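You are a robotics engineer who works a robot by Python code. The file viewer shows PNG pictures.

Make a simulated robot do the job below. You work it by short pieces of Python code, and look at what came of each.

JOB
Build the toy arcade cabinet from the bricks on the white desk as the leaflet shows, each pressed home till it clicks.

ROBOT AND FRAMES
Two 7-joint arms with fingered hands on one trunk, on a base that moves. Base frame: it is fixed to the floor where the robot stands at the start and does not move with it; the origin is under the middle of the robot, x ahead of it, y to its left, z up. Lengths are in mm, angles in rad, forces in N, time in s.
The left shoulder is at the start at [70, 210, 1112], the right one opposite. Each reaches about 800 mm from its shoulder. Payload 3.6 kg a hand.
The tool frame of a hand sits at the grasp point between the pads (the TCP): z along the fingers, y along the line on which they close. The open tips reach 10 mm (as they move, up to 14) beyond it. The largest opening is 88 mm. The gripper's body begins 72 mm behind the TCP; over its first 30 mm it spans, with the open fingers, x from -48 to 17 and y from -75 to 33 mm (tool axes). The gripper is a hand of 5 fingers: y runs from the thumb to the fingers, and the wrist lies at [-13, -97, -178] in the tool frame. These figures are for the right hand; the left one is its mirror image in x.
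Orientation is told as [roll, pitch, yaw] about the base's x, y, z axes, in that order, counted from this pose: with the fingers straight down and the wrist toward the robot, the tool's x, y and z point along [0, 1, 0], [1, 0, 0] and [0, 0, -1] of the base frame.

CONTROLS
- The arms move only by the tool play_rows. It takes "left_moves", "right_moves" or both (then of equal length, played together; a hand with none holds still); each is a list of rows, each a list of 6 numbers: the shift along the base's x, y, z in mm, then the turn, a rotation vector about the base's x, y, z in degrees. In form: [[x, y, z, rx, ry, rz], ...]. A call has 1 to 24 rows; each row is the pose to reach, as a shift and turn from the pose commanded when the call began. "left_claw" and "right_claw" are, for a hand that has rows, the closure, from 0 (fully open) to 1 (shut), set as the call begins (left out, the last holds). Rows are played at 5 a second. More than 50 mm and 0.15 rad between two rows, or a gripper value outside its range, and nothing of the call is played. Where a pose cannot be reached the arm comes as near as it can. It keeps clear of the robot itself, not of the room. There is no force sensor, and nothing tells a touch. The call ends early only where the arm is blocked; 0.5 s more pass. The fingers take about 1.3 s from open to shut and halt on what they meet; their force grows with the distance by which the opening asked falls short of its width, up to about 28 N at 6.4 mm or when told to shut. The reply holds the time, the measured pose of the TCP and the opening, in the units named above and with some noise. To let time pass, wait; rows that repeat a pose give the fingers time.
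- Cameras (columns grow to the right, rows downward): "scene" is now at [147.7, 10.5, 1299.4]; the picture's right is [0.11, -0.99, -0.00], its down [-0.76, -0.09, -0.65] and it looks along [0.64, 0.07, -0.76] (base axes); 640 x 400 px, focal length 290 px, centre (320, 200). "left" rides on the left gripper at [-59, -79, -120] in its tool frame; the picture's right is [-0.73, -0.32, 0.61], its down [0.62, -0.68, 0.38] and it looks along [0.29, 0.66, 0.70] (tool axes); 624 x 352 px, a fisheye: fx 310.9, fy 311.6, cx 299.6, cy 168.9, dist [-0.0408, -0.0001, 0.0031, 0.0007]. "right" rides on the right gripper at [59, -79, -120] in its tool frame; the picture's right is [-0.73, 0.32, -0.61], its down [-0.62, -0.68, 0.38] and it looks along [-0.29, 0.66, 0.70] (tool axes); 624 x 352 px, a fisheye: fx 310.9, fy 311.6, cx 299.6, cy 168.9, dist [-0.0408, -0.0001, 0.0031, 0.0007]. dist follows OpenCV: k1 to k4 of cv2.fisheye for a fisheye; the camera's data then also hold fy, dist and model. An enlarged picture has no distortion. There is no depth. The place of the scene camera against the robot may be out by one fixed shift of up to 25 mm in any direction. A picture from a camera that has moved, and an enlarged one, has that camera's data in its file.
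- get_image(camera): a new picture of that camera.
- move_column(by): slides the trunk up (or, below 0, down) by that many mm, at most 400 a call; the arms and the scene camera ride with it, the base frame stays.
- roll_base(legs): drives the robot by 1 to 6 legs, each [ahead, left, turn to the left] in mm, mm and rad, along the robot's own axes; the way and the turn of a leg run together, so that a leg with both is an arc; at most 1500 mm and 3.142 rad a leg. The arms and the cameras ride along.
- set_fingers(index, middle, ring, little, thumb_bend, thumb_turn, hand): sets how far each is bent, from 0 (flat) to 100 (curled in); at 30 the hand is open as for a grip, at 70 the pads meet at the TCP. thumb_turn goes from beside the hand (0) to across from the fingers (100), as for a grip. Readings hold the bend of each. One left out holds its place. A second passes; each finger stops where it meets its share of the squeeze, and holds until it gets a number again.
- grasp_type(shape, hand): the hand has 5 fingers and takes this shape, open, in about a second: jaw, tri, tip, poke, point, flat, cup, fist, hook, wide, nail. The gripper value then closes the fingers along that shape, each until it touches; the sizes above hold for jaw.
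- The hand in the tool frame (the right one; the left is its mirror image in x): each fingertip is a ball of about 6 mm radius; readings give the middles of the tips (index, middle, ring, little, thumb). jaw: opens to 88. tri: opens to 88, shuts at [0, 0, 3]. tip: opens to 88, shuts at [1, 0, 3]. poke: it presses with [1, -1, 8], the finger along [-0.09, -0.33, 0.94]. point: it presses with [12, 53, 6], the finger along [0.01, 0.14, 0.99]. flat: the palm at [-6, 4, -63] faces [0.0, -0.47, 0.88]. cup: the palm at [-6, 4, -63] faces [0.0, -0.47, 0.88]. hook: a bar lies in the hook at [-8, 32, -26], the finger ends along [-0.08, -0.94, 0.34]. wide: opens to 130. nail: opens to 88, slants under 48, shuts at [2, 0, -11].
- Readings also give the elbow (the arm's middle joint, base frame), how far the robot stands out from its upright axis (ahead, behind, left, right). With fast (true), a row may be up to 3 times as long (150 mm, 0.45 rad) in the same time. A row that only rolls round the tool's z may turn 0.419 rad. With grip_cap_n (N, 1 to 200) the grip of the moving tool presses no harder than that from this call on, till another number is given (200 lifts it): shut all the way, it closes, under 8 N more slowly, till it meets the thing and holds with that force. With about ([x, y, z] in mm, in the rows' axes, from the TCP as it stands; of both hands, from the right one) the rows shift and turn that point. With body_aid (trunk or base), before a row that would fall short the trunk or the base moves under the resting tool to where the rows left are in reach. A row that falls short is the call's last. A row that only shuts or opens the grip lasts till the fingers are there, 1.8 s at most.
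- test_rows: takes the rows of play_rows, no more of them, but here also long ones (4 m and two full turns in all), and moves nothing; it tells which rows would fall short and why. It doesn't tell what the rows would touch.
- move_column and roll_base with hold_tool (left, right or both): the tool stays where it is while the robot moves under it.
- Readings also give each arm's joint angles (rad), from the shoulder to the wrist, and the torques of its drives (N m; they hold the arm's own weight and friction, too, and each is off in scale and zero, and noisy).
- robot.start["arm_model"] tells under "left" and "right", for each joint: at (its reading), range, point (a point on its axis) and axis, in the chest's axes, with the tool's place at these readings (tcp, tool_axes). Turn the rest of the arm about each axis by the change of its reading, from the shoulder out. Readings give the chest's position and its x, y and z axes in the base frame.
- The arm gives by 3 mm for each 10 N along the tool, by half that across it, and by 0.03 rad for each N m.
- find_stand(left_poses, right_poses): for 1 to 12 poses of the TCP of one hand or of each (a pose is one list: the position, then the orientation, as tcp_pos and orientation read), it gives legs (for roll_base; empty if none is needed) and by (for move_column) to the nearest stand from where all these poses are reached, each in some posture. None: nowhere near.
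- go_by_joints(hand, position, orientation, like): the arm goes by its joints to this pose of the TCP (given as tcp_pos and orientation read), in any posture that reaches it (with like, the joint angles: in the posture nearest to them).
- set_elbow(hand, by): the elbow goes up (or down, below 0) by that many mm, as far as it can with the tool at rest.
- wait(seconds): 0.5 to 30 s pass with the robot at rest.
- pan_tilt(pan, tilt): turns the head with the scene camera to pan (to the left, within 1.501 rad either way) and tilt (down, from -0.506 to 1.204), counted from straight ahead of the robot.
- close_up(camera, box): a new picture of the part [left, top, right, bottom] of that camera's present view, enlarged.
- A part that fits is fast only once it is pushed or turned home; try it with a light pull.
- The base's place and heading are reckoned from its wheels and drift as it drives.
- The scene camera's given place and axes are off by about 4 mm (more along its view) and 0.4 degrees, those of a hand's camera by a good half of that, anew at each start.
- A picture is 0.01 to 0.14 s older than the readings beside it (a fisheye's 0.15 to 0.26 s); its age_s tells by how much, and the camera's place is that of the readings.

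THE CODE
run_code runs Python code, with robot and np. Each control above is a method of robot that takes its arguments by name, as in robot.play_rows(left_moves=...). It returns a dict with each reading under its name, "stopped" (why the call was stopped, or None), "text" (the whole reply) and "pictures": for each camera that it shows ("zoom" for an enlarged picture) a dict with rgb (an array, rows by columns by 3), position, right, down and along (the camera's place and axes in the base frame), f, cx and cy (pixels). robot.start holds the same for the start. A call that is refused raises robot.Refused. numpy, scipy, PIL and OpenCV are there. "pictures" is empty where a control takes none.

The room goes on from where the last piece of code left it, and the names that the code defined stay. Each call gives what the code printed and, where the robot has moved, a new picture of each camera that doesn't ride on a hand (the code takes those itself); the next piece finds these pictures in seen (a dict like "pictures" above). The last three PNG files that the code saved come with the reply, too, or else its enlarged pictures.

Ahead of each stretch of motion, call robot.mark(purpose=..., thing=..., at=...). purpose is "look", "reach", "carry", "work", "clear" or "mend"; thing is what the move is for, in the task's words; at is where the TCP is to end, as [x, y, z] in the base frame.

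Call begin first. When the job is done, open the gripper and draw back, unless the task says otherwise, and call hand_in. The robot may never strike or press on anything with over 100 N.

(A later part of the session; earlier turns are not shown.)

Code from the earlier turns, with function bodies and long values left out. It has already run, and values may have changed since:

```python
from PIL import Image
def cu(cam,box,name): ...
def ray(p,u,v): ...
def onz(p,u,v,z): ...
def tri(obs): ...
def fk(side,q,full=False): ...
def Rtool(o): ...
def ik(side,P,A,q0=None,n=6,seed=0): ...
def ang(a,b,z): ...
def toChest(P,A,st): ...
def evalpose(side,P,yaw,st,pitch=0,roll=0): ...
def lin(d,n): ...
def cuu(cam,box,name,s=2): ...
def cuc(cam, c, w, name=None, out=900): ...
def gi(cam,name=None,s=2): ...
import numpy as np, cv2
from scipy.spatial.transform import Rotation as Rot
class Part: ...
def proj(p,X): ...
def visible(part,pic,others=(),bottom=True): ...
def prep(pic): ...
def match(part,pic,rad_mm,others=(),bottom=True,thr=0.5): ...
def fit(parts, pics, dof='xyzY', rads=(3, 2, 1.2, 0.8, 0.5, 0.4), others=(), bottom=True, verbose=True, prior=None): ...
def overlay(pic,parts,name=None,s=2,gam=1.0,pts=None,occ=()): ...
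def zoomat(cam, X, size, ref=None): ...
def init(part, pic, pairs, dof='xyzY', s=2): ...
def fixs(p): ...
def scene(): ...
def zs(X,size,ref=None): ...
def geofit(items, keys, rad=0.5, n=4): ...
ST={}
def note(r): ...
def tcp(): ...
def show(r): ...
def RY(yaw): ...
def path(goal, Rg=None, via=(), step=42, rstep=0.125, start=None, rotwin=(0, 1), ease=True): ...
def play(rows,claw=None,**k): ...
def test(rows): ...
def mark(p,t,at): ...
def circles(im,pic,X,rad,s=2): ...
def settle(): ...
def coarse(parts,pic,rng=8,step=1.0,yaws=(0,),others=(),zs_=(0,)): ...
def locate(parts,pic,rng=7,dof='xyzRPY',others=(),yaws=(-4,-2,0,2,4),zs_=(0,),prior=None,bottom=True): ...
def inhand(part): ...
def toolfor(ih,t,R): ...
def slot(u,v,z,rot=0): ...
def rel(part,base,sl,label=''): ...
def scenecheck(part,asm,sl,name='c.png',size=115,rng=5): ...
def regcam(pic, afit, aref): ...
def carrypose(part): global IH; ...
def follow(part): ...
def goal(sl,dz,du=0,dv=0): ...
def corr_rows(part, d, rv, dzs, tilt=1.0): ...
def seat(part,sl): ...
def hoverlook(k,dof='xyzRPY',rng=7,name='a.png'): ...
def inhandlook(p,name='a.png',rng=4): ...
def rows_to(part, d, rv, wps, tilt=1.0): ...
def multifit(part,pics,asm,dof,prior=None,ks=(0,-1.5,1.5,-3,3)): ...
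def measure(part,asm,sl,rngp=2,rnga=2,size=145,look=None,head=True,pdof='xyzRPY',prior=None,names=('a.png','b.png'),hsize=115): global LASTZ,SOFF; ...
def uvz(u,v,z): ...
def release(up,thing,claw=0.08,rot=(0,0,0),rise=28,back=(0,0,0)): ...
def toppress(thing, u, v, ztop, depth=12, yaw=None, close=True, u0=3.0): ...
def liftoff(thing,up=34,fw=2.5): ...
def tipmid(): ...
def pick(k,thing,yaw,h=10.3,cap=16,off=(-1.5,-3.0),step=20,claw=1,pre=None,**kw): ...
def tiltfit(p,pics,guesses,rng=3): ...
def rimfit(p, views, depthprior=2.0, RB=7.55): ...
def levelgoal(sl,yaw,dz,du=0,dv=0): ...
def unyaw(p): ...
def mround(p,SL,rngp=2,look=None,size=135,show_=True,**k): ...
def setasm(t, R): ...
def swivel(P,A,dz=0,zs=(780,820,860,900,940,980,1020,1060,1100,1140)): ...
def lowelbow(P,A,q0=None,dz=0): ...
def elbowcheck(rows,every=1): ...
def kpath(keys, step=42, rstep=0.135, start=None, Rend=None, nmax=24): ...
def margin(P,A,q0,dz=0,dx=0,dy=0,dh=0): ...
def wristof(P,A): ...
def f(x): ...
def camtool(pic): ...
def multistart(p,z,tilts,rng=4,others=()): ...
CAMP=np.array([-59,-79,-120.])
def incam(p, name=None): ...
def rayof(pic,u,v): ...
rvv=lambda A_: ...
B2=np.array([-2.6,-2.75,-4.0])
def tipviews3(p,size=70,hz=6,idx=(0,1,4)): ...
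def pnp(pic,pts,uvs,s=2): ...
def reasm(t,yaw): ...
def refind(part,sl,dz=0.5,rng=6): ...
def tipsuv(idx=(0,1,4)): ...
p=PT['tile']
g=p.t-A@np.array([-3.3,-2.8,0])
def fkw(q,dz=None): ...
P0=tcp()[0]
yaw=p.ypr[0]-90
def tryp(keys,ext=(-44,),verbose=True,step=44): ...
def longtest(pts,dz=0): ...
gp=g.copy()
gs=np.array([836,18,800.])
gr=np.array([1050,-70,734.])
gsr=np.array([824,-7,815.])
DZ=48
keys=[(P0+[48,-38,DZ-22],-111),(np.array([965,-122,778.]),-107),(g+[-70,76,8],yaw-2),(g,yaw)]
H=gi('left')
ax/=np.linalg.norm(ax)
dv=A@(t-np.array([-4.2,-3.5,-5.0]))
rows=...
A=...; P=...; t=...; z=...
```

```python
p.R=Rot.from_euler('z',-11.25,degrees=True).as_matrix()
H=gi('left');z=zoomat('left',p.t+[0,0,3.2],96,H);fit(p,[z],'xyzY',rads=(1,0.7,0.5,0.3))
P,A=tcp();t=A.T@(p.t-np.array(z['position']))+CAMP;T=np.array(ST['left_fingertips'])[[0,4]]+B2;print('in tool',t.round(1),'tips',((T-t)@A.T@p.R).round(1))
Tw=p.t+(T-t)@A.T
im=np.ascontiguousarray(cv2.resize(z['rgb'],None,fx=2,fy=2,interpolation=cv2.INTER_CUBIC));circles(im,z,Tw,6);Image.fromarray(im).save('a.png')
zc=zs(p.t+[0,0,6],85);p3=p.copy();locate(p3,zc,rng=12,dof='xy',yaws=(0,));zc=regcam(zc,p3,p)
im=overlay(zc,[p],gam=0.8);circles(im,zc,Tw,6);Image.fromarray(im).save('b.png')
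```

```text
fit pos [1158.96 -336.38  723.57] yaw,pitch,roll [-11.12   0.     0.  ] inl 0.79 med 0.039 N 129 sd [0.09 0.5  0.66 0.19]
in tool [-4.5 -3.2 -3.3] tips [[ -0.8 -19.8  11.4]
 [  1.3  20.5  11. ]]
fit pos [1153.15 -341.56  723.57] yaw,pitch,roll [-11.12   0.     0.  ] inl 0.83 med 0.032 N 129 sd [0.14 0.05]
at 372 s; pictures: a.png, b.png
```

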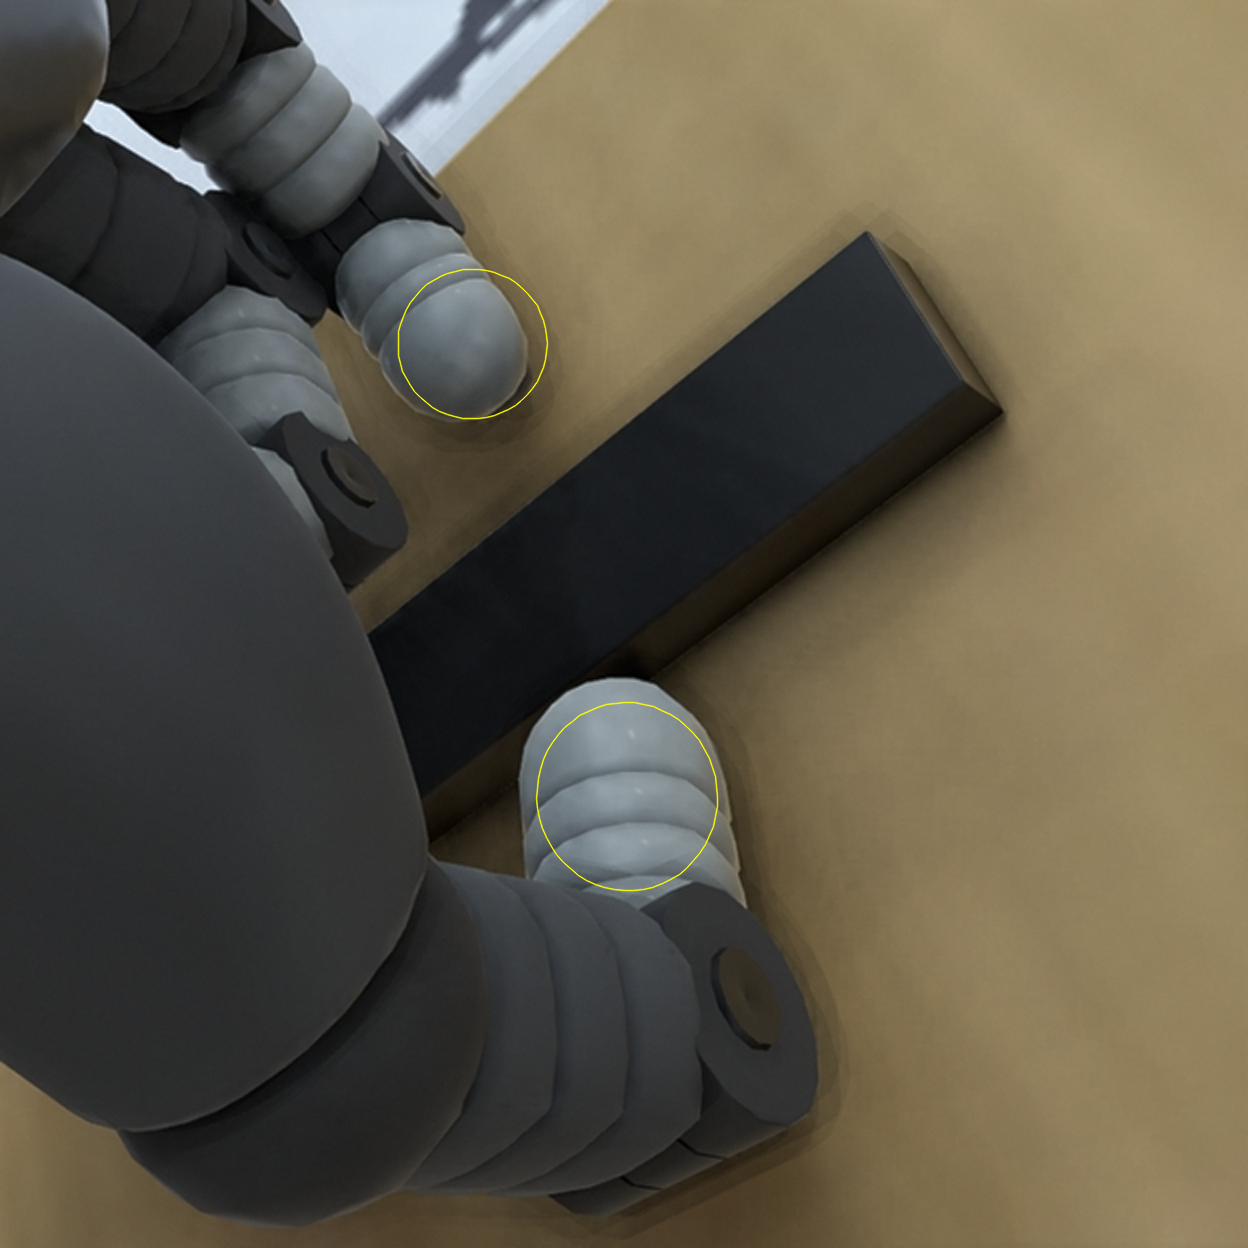

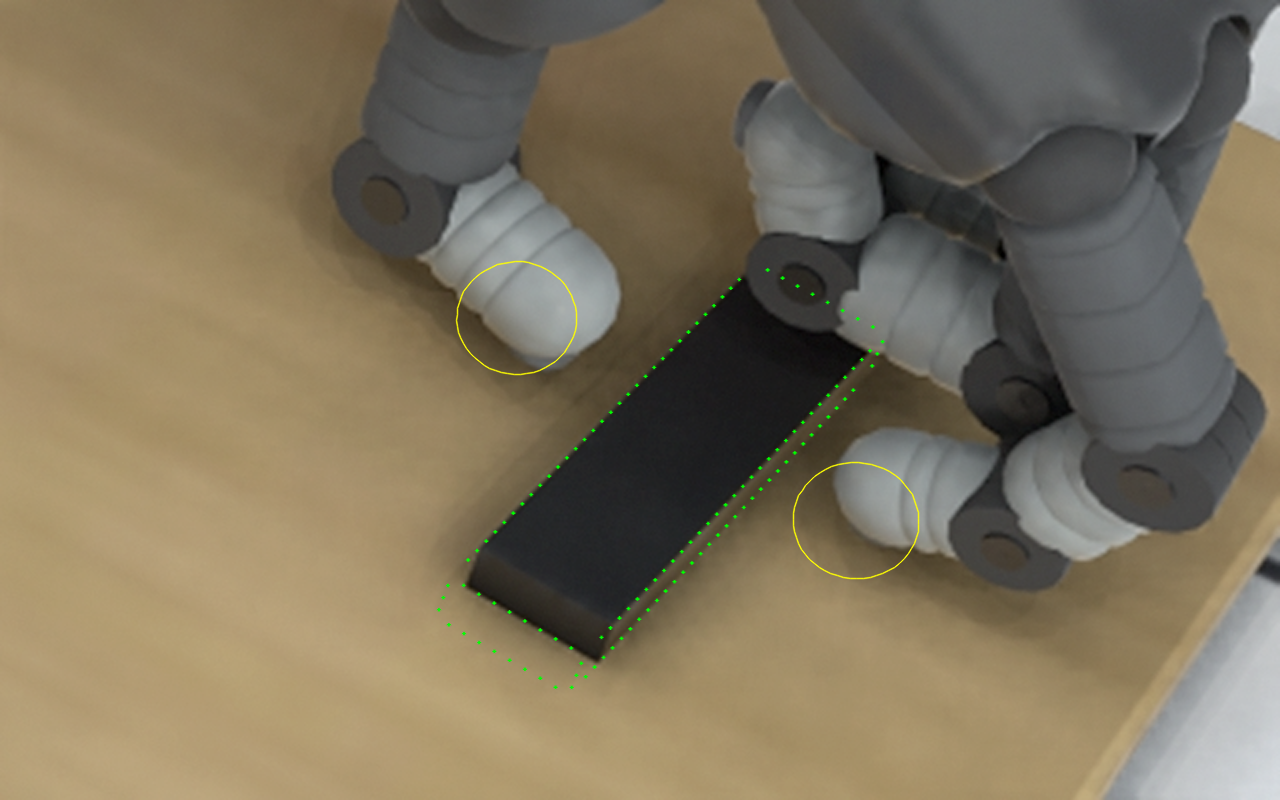

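```python
P,A=tcp();tau0=np.array(ST['left_joint torques'])
r=play([[0,0,z_,0,0,0] for z_ in (-2.8,-5.2,-6.4)]);print('give',(tcp()[0]-P-[0,0,-6.4]).round(1),(np.array(ST['left_joint torques'])-tau0).round(1))
r=play([[0]*6],claw=1,grip_cap_n=5);r=settle();show(r)
def flatlook(p,dof='xyzY',size=90):
    H=gi('left');z=zoomat('left',p.t+[0,0,3.2],size,H);coarse(p,z,2,0.5,(-1,0,1));fit(p,[z],dof,rads=(1,0.7,0.5,0.3))
    P,A=tcp();t=A.T@(p.t-np.array(z['position']))+CAMP;T=np.array(ST['left_fingertips'])[[0,4]]+B2;print('in tool',t.round(1),'tips',((T-t)@A.T@p.R).round(1))
    overlay(z,[p],'a.png',gam=0.7)
    zc=zs(p.t+[0,0,6],80);Image.fromarray(cv2.resize(zc['rgb'],None,fx=2,fy=2,interpolation=cv2.INTER_CUBIC)).save('b.png');return t
t=flatlook(p)
```

```text
stop None tcp [1160.7, -339.3, 713.4] [-0.001, -0.029, -1.768] w 27.3 elbow [911.0, -190.1, 952.9] chest z 1029.6
  q [1.276, 0.454, -1.349, 0.468, 2.061, -1.367, -1.628] tau [14.98, 1.05, 3.37, -0.19, 0.18, -0.17, -0.06]
  tips [[-1.1, 20.4, -11.0], [7.8, -3.2, -39.7], [20.7, -6.0, -45.9], [30.9, -6.9, -51.1], [-0.6, -20.3, -12.5]]
give [-2.1  0.3  0.4] [-2.8 -0.3 -1.  -0.5 -0.4 -0.2 -0. ]
stop None tcp [1163.0, -339.9, 715.5] [-0.001, -0.029, -1.768] w 14.7 elbow [913.3, -189.3, 954.0] chest z 1029.0
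  q [1.276, 0.452, -1.349, 0.468, 2.061, -1.367, -1.628] tau [14.85, 1.67, 3.2, -0.78, -0.19, 0.1, -0.05]
  tips [[-2.6, 11.6, -9.8], [7.8, -3.2, -39.7], [20.7, -6.0, -45.9], [30.9, -6.9, -51.1], [-2.7, -15.4, -12.4]]
stop None tcp [1161.7, -340.1, 713.5] [-0.002, -0.029, -1.768] w 13.2 elbow [912.5, -188.5, 953.5] chest z 1029.0
  q [1.274, 0.452, -1.349, 0.466, 2.061, -1.367, -1.63] tau [15.54, 1.69, 3.22, -0.19, 0.13, -0.1, 0.04]
  tips [[-3.0, 10.8, -10.4], [6.7, -2.7, -42.5], [21.4, -6.3, -48.8], [30.8, -7.1, -53.3], [-2.3, -14.2, -12.4]]
fit pos [1161.11 -334.42  723.58] yaw,pitch,roll [-12.15   0.     0.  ] inl 0.57 med 0.043 N 129 sd [0.17 0.57 0.72 0.25]
in tool [-2.8 -4.3 -9.6] tips [[ -2.6 -12.3   5.2]
 [ -2.3  12.8   6.5]]
at 374 s; pictures: scene, a.png, b.png
```

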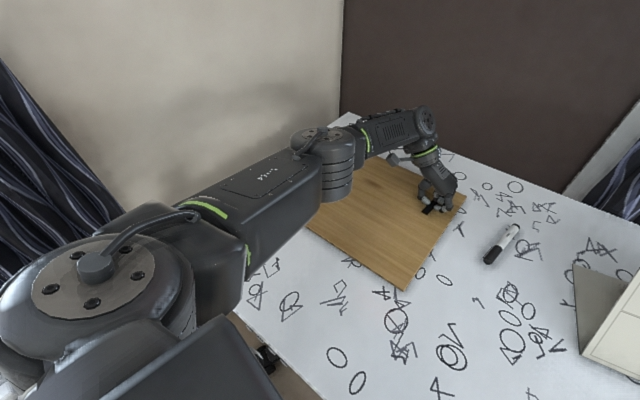

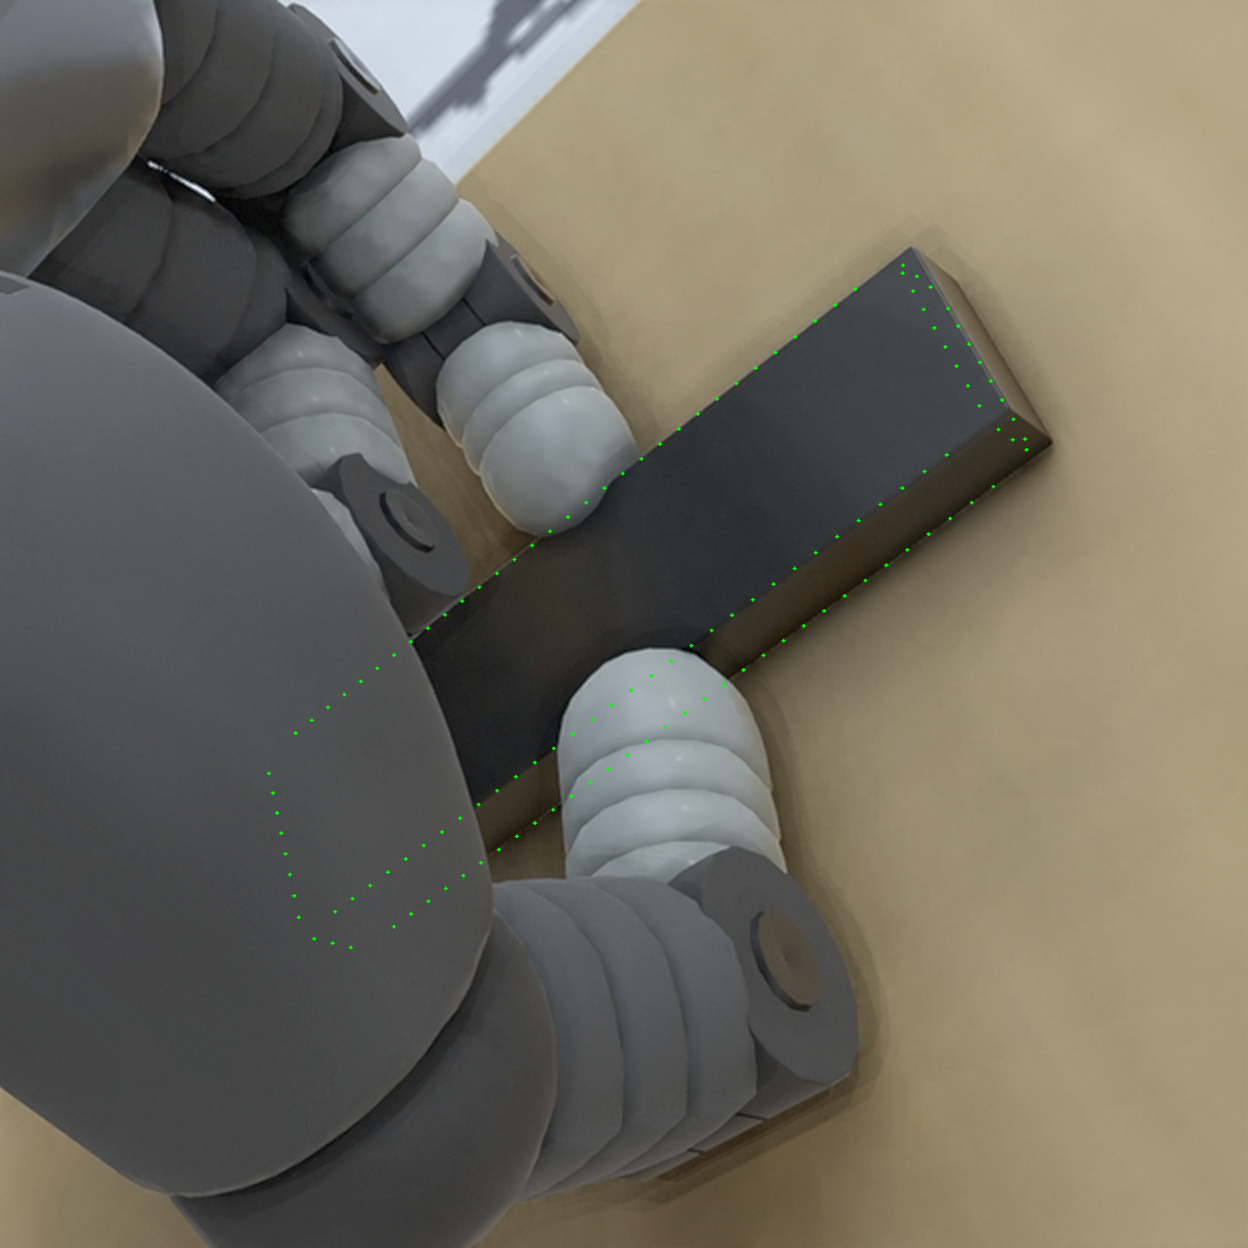

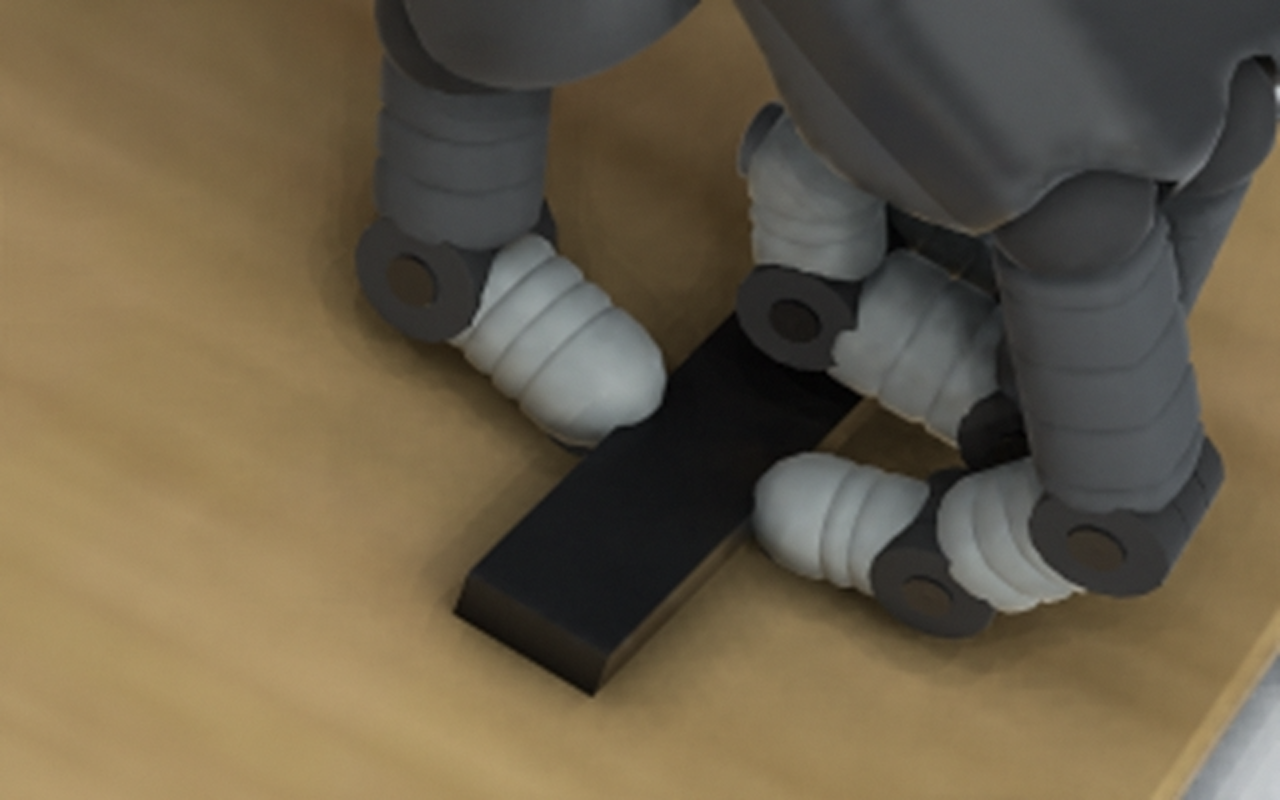

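```python
p.t=p.t+p.R@[-1.7,0,0]
t0=flatlook(p);carrypose(p);P0=tcp()[0]
mark('carry','black 1x4 tile',P0+[0,0,20])
r=play([[0,0,z_,0,0,0] for z_ in (1.5,5,12,20)]);r=settle();show(r);follow(p)
t=flatlook(p,'xyzRPY');P,A=tcp();print('axis in tool',(A.T@p.R[:,2]).round(3),(A.T@p.R[:,0]).round(3))
```

```text
fit pos [1159.64 -334.04  723.64] yaw,pitch,roll [-12.11   0.     0.  ] inl 0.72 med 0.059 N 129 sd [0.1  0.56 0.71 0.23]
in tool [-4.3 -4.4 -9.6] tips [[ -1.1 -12.3   5.1]
 [ -0.7  12.7   6.4]]
stop None tcp [1162.3, -339.2, 732.7] [-0.002, -0.027, -1.768] w 10.6 elbow [910.0, -178.2, 959.8] chest z 1029.4
  q [1.297, 0.497, -1.342, 0.559, 2.047, -1.372, -1.567] tau [17.7, 1.82, 5.18, 0.42, 0.54, 0.03, 0.09]
  tips [[-3.6, 10.3, -10.7], [6.7, -1.9, -48.4], [21.3, -3.5, -54.5], [30.9, -5.3, -57.7], [-2.0, -13.9, -10.6]]
stop None tcp [1162.2, -339.1, 732.7] [-0.002, -0.029, -1.768] w 10.6 elbow [910.0, -178.2, 959.8] chest z 1029.4
  q [1.297, 0.497, -1.342, 0.557, 2.047, -1.372, -1.567] tau [17.39, 0.91, 4.96, 0.16, 0.66, 0.11, -0.01]
  tips [[-3.6, 10.3, -10.7], [6.7, -1.9, -48.4], [21.3, -3.5, -54.5], [30.9, -5.3, -57.7], [-2.0, -13.9, -10.6]]
fit pos [1158.86 -334.11  740.  ] yaw,pitch,roll [ -9.81  -5.89 -13.4 ] inl 0.67 med 0.023 N 129 sd [0.15 0.57 0.76 1.01 1.43 0.99]
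in tool [-4.6 -4.2 -6.9] tips [[ -1.1 -13.1   5.4]
 [  1.1  10.6  10. ]]
axis in tool [-0.108 -0.201 -0.974] [ 0.994 -0.023 -0.105]
at 376 s; pictures: scene, a.png, b.png
```

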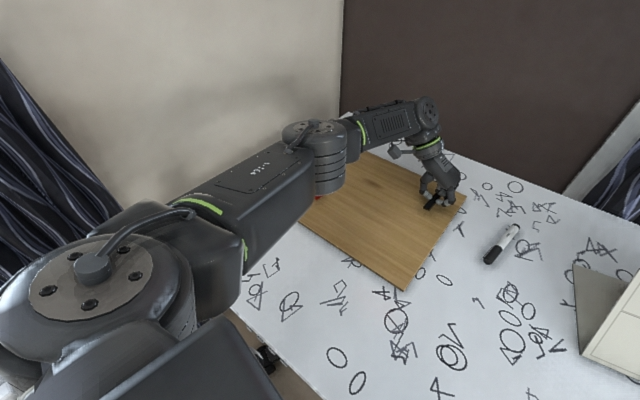

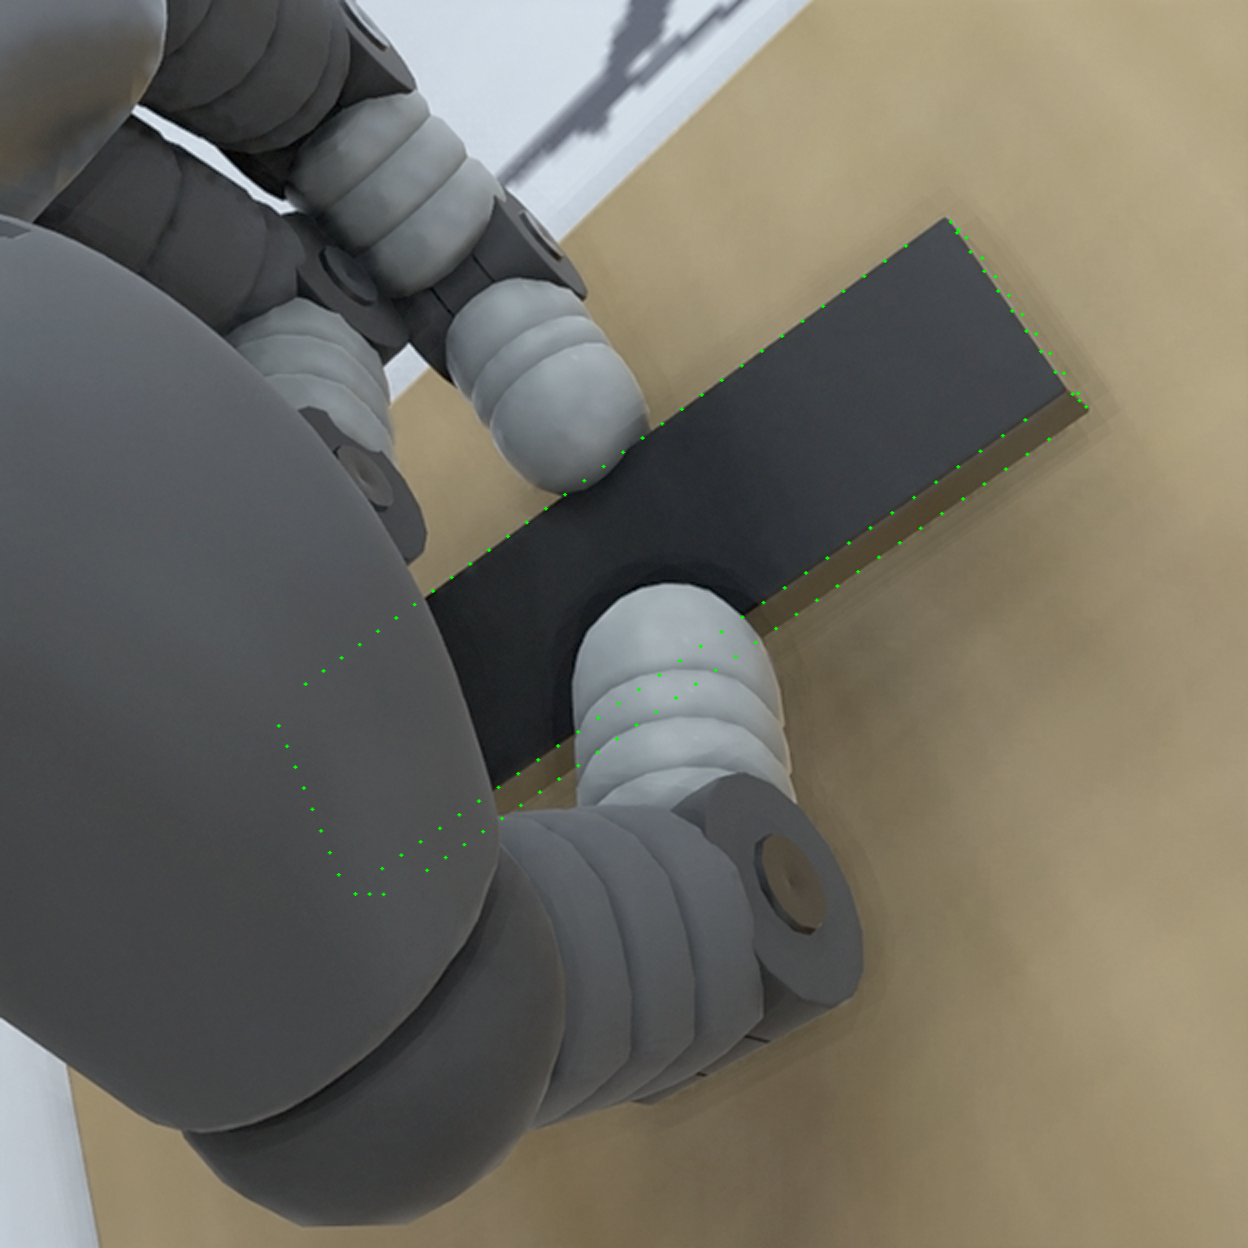

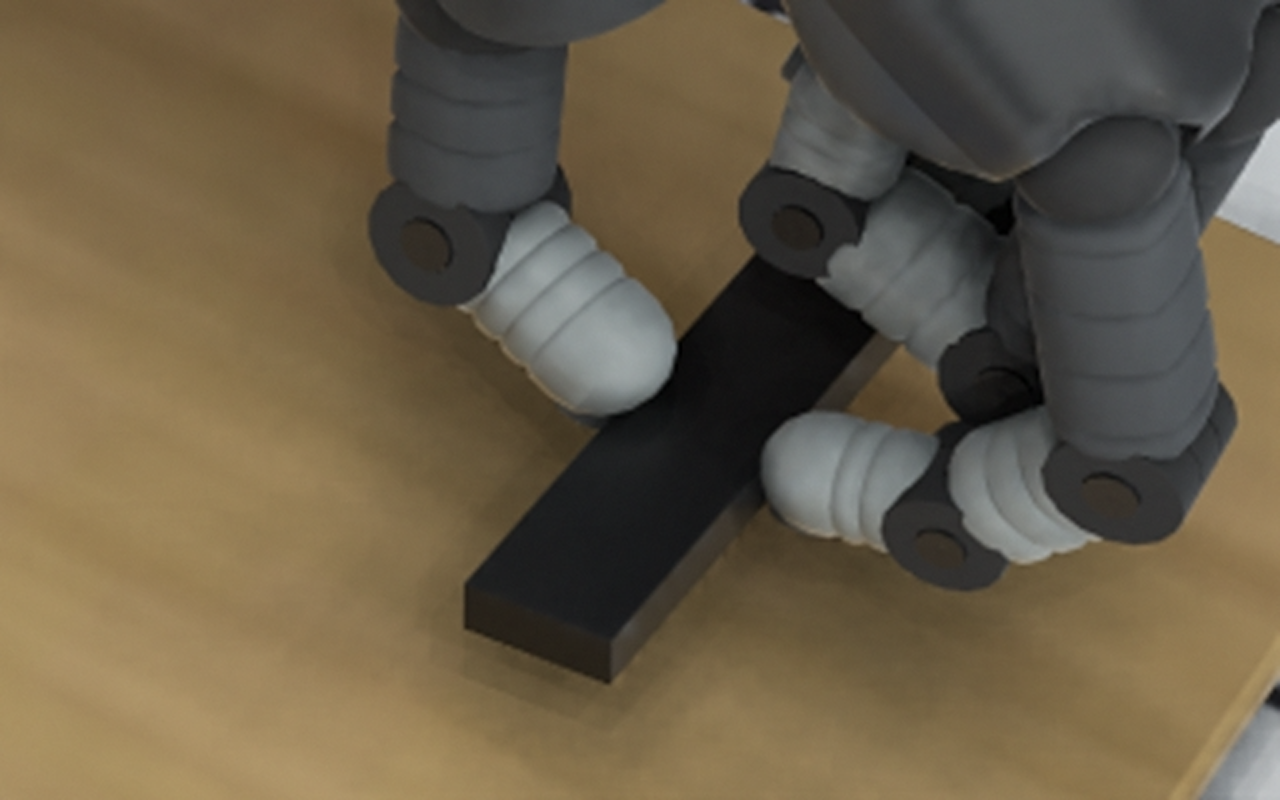

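```python
r=note(robot.wait(seconds=2));show(r)
t=flatlook(p,'xyzRPY');P,A=tcp();print('axis in tool',(A.T@p.R[:,2]).round(3),(A.T@p.R[:,0]).round(3))
zc=zs(p.t+[-1,-6,7],42);im=(255*(zc['rgb']/255.)**0.55).astype(np.uint8);Image.fromarray(cv2.resize(im,None,fx=2,fy=2,interpolation=cv2.INTER_CUBIC)).save('b.png')
H=gi('right','c.png')
```

```text
stop None tcp [1162.2, -339.2, 732.6] [-0.002, -0.029, -1.768] w 10.6 elbow [910.0, -178.2, 959.8] chest z 1029.4
  q [1.297, 0.497, -1.342, 0.557, 2.047, -1.372, -1.567] tau [17.61, 1.81, 5.02, 0.6, 0.54, 0.08, 0.05]
  tips [[-3.6, 10.3, -10.7], [6.7, -1.9, -48.4], [21.3, -3.5, -54.5], [30.9, -5.3, -57.7], [-2.0, -13.9, -10.6]]
fit pos [1158.84 -334.17  739.87] yaw,pitch,roll [ -9.9   -5.77 -13.38] inl 0.67 med 0.023 N 129 sd [0.15 0.56 0.76 1.   1.42 0.98]
in tool [-4.6 -4.2 -6.9] tips [[ -1.  -13.1   5.4]
 [  1.1  10.6  10. ]]
axis in tool [-0.105 -0.201 -0.974] [ 0.994 -0.021 -0.103]
at 378 s; pictures: scene, a.png, b.png, c.png
```

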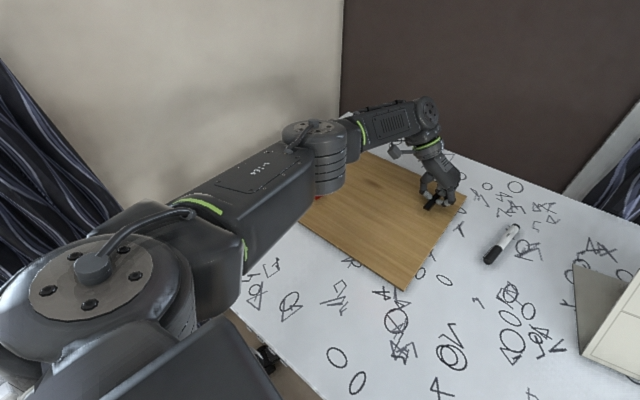

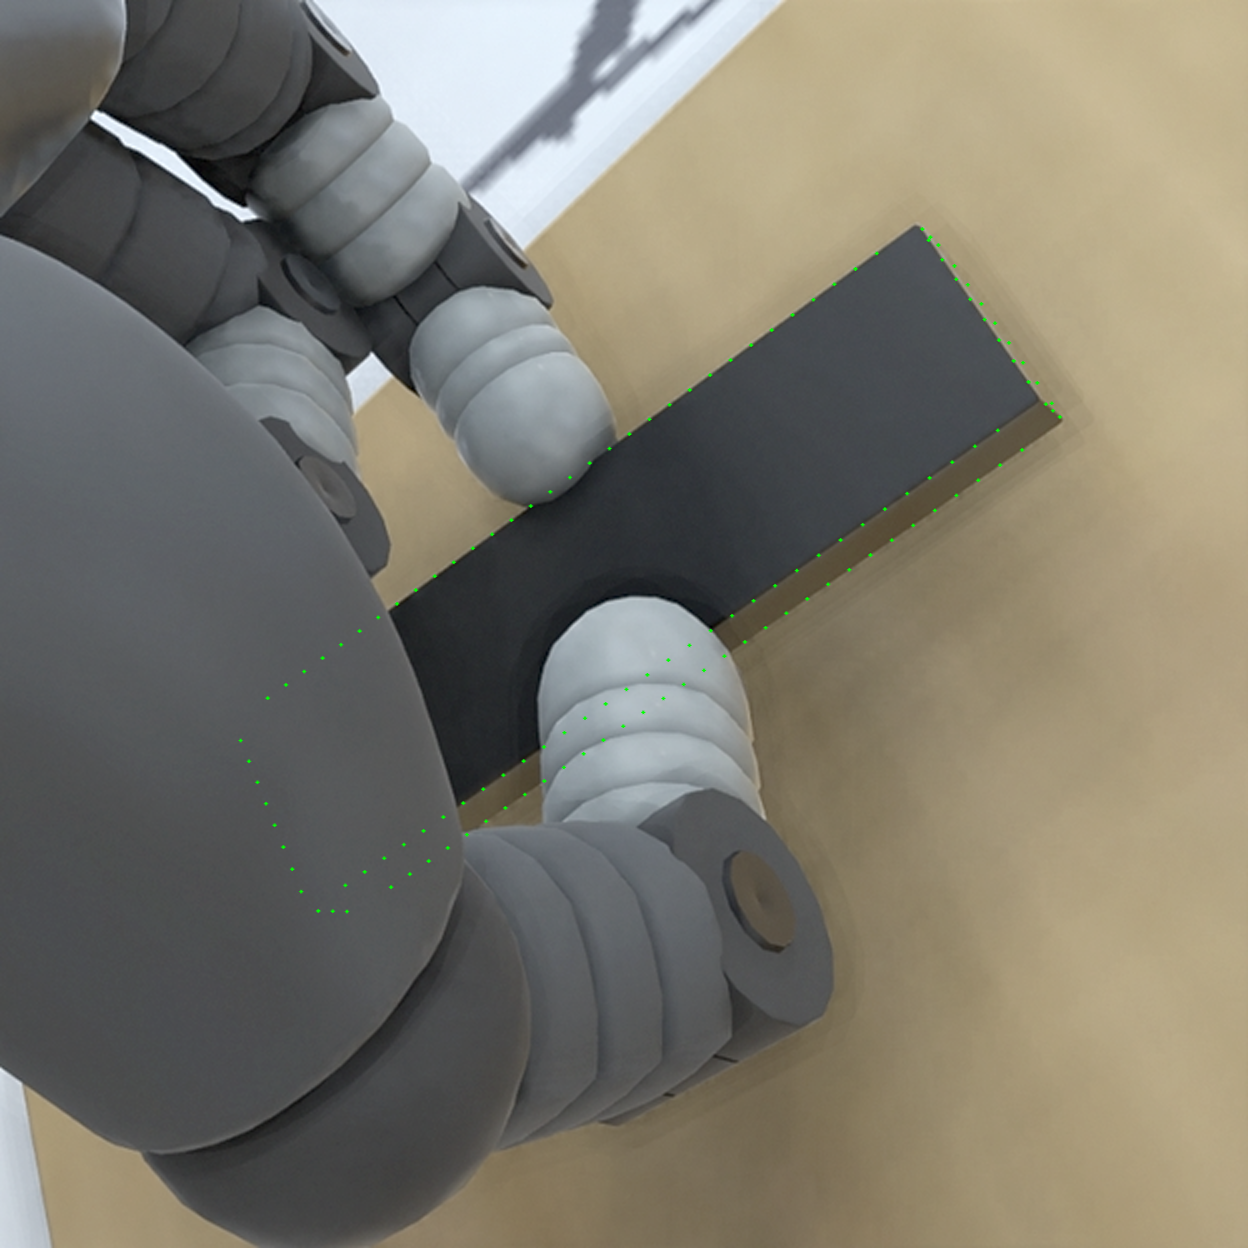

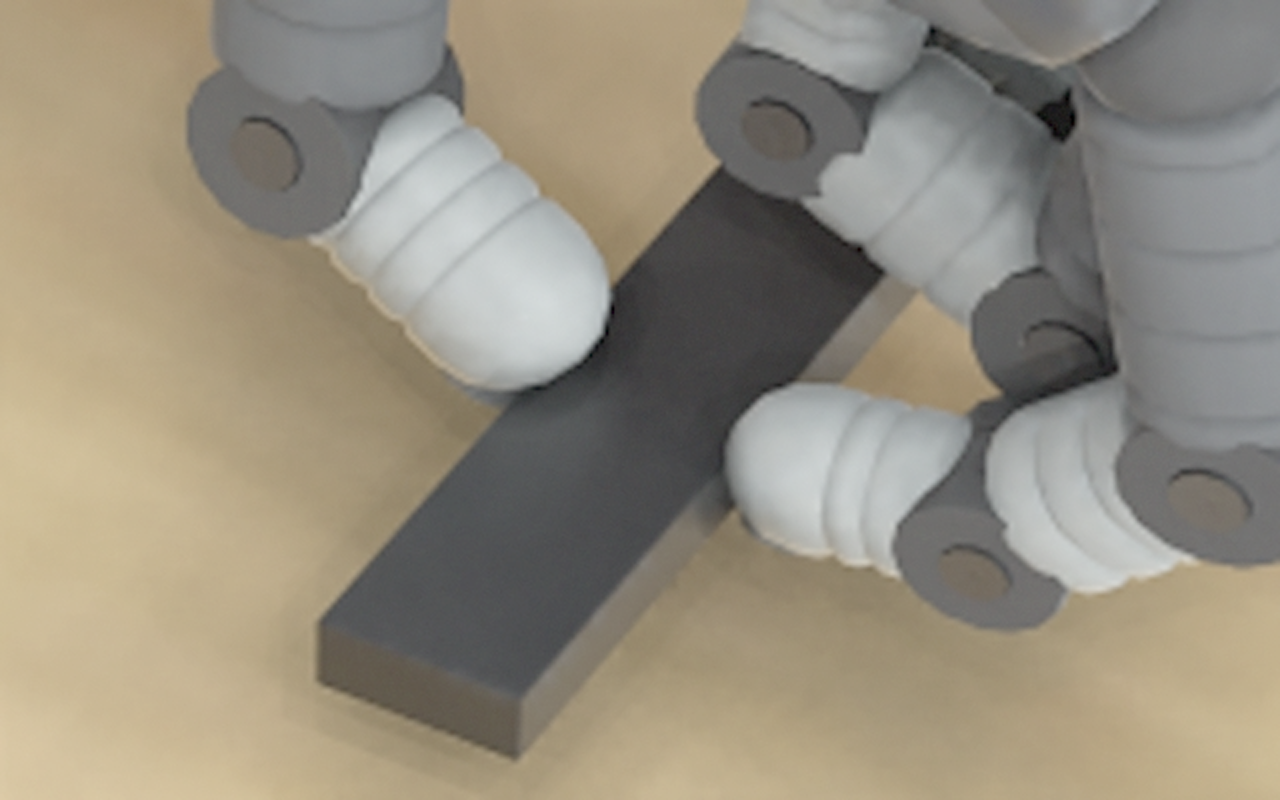

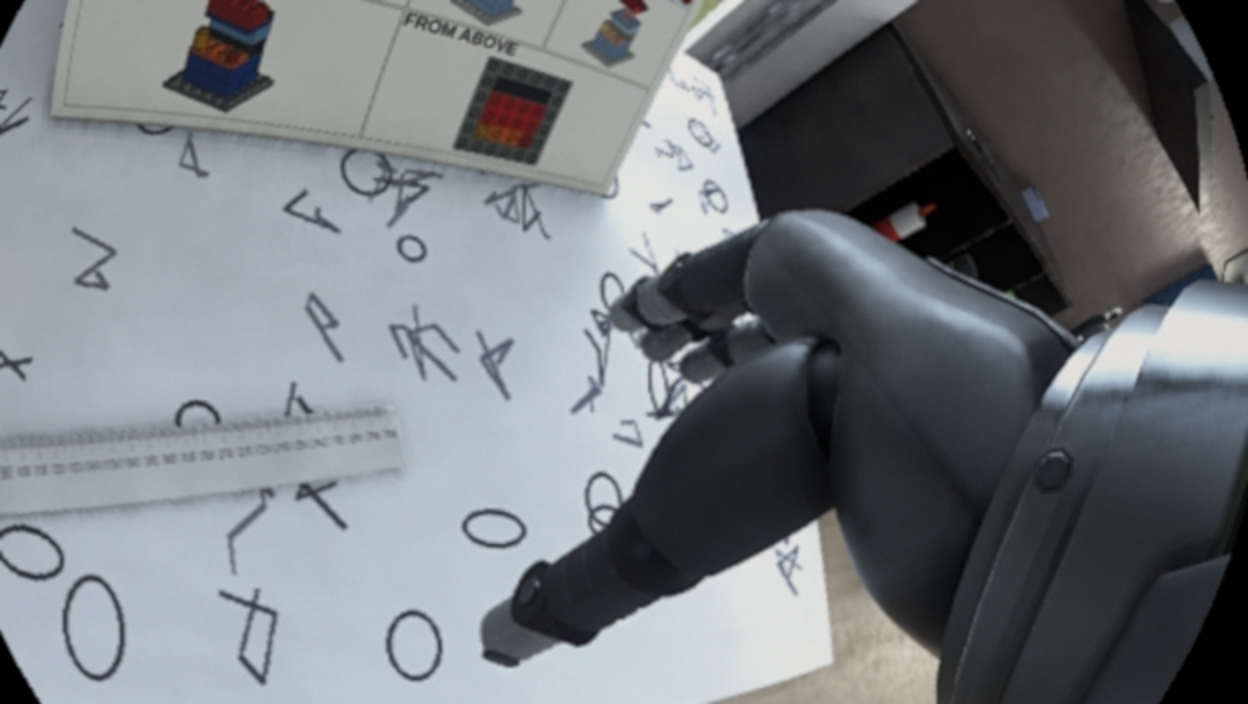

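```python
P,A=tcp();mark('mend','black 1x4 tile',P-[0,0,14.3])
r=play([[0,0,z_,0,0,0] for z_ in (-3.5,-9,-13,-14.3)])
r=play([[0]*6],claw=0.73);r=settle();show(r)
p.t=np.array([1159.3,-334.3,723.6]);p.R=Rot.from_euler('z',-11,degrees=True).as_matrix()
H=gi('left');z=zoomat('left',p.t+[0,0,3.2],90,H);coarse(p,z,4,0.5,(-3,-1.5,0,1.5,3))
t=flatlook(p)
```

```text
stop None tcp [1161.8, -338.5, 719.3] [-0.002, -0.029, -1.768] w 10.6 elbow [911.0, -186.6, 950.6] chest z 1029.4
  q [1.278, 0.466, -1.333, 0.492, 2.046, -1.372, -1.611] tau [17.2, 0.63, 4.65, -0.01, 0.46, 0.02, -0.07]
  tips [[-3.6, 10.3, -10.7], [6.7, -1.9, -48.4], [21.3, -3.5, -54.5], [30.9, -5.3, -57.7], [-2.0, -13.9, -10.6]]
stop None tcp [1162.0, -338.4, 719.3] [-0.002, -0.029, -1.768] w 23.5 elbow [911.0, -186.6, 950.6] chest z 1029.4
  q [1.279, 0.466, -1.333, 0.492, 2.044, -1.372, -1.611] tau [17.4, 1.29, 4.18, 0.27, 0.51, 0.01, -0.09]
  tips [[-0.6, 17.8, -10.1], [6.7, -2.5, -39.8], [21.5, -6.5, -46.6], [30.8, -6.6, -53.1], [-1.3, -19.0, -10.9]]
stop None tcp [1162.0, -338.4, 719.3] [-0.002, -0.029, -1.768] w 23.5 elbow [911.0, -186.6, 950.6] chest z 1029.4
  q [1.279, 0.464, -1.333, 0.492, 2.044, -1.372, -1.611] tau [17.4, 1.4, 4.09, 0.13, 0.51, 0.03, 0.01]
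  tips [[-0.6, 17.8, -10.1], [6.7, -2.5, -39.8], [20.9, -5.7, -47.7], [30.5, -6.6, -52.4], [-1.3, -19.0, -10.9]]
fit pos [1158.62 -331.47  723.37] yaw,pitch,roll [-11.88   0.     0.  ] inl 0.75 med 0.041 N 129 sd [0.09 0.49 0.67 0.2 ]
in tool [-4.8 -5.6 -3.8] tips [[  1.8 -20.3  10.9]
 [  0.7  16.5  10.6]]
at 381 s; pictures: scene, a.png, b.png
```

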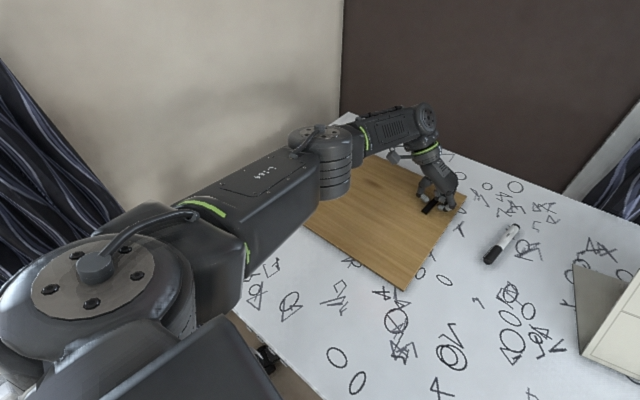

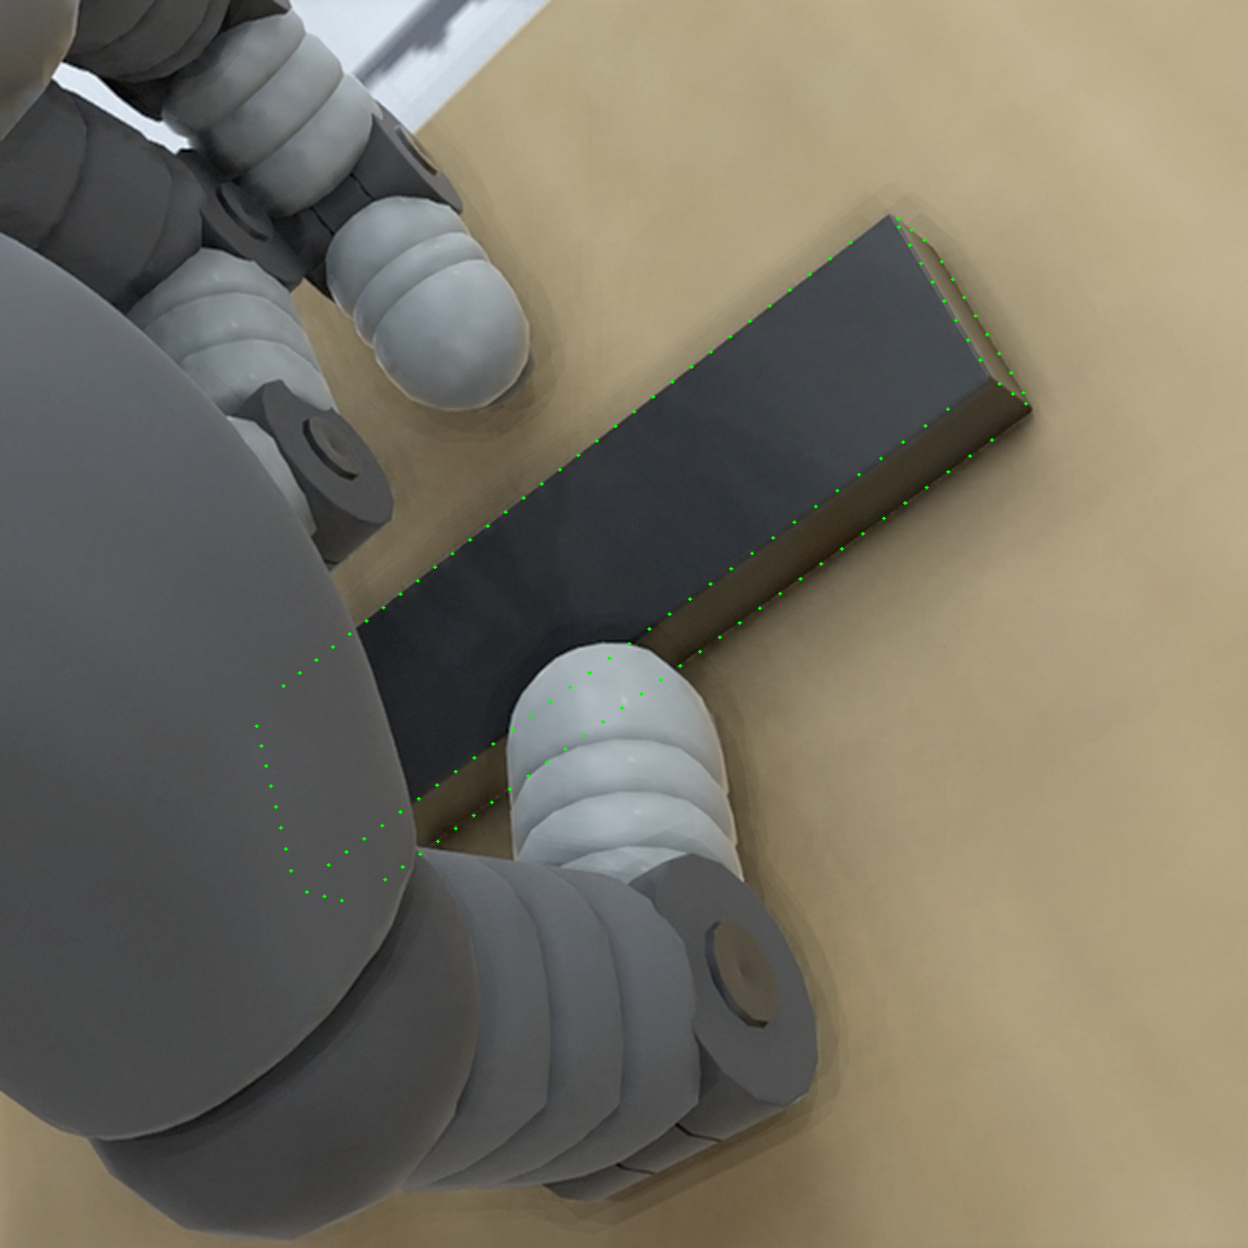

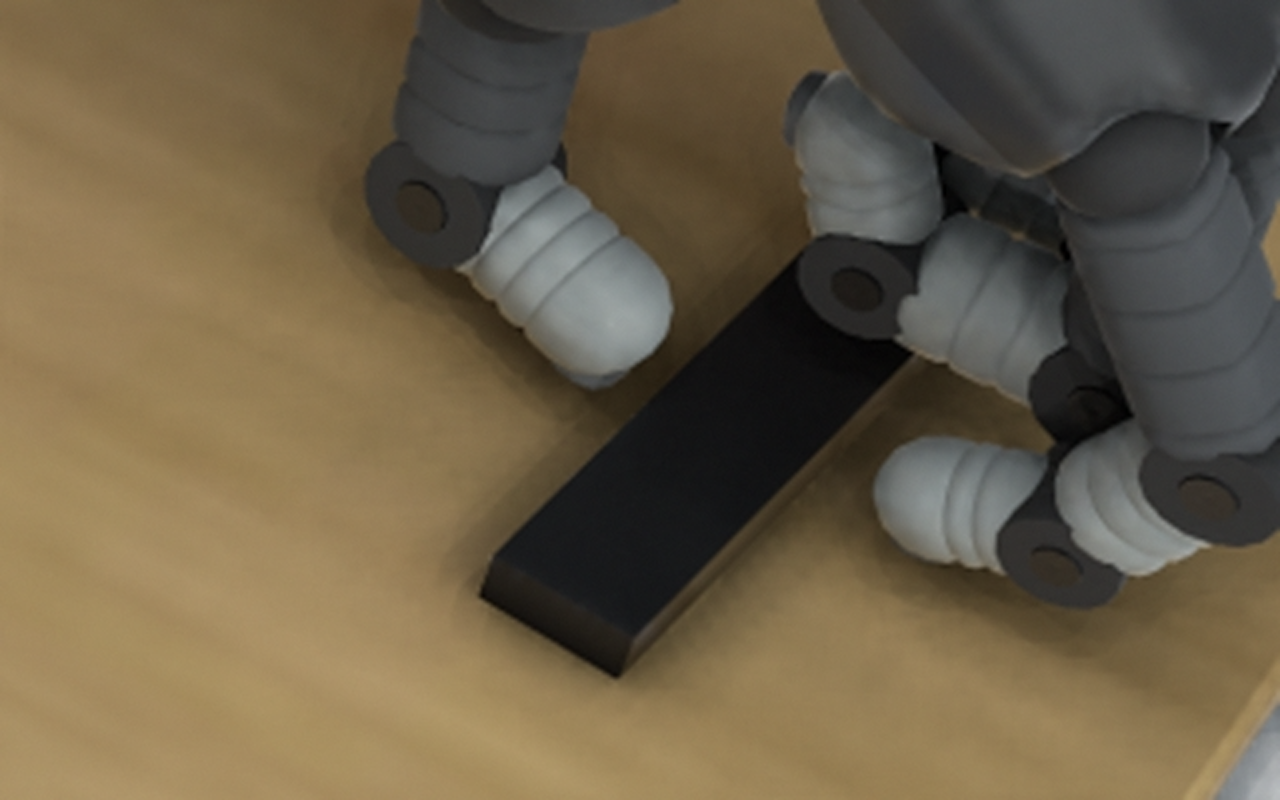

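```python
P,A=tcp();dv=A@[0,-1.5,0];dv[2]=-2.0
mark('reach','black 1x4 tile',P+dv)
r=play([list(dv)+[0,0,0]],claw=1,grip_cap_n=5);r=settle();r=settle();show(r)
t=flatlook(p)
```

```text
stop None tcp [1162.9, -338.1, 719.0] [-0.002, -0.029, -1.768] w 11.2 elbow [911.1, -186.6, 953.5] chest z 1029.4
  q [1.278, 0.457, -1.332, 0.469, 2.044, -1.377, -1.625] tau [17.0, 1.13, 4.06, -0.25, 0.18, 0.01, 0.06]
  tips [[-3.2, 10.1, -9.3], [6.7, -2.5, -39.8], [20.9, -5.7, -47.7], [30.5, -6.6, -52.4], [-1.8, -14.2, -11.1]]
stop None tcp [1163.1, -337.7, 718.6] [-0.002, -0.029, -1.768] w 10.9 elbow [911.1, -186.6, 953.5] chest z 1029.4
  q [1.278, 0.457, -1.332, 0.469, 2.044, -1.377, -1.625] tau [16.97, 1.68, 4.61, 0.33, 0.44, -0.01, 0.07]
  tips [[-2.7, 10.1, -9.8], [6.9, -3.5, -46.7], [20.5, -6.1, -51.4], [30.4, -6.2, -57.1], [-1.5, -14.6, -12.2]]
fit pos [1159.56 -331.8   723.84] yaw,pitch,roll [-12.2   0.    0. ] inl 0.73 med 0.049 N 129 sd [0.09 0.51 0.68 0.2 ]
in tool [-5.1 -4.8 -5.7] tips [[ -0.  -11.9   8.5]
 [  0.8  12.9  10.2]]
at 383 s; pictures: scene, a.png, b.png
```

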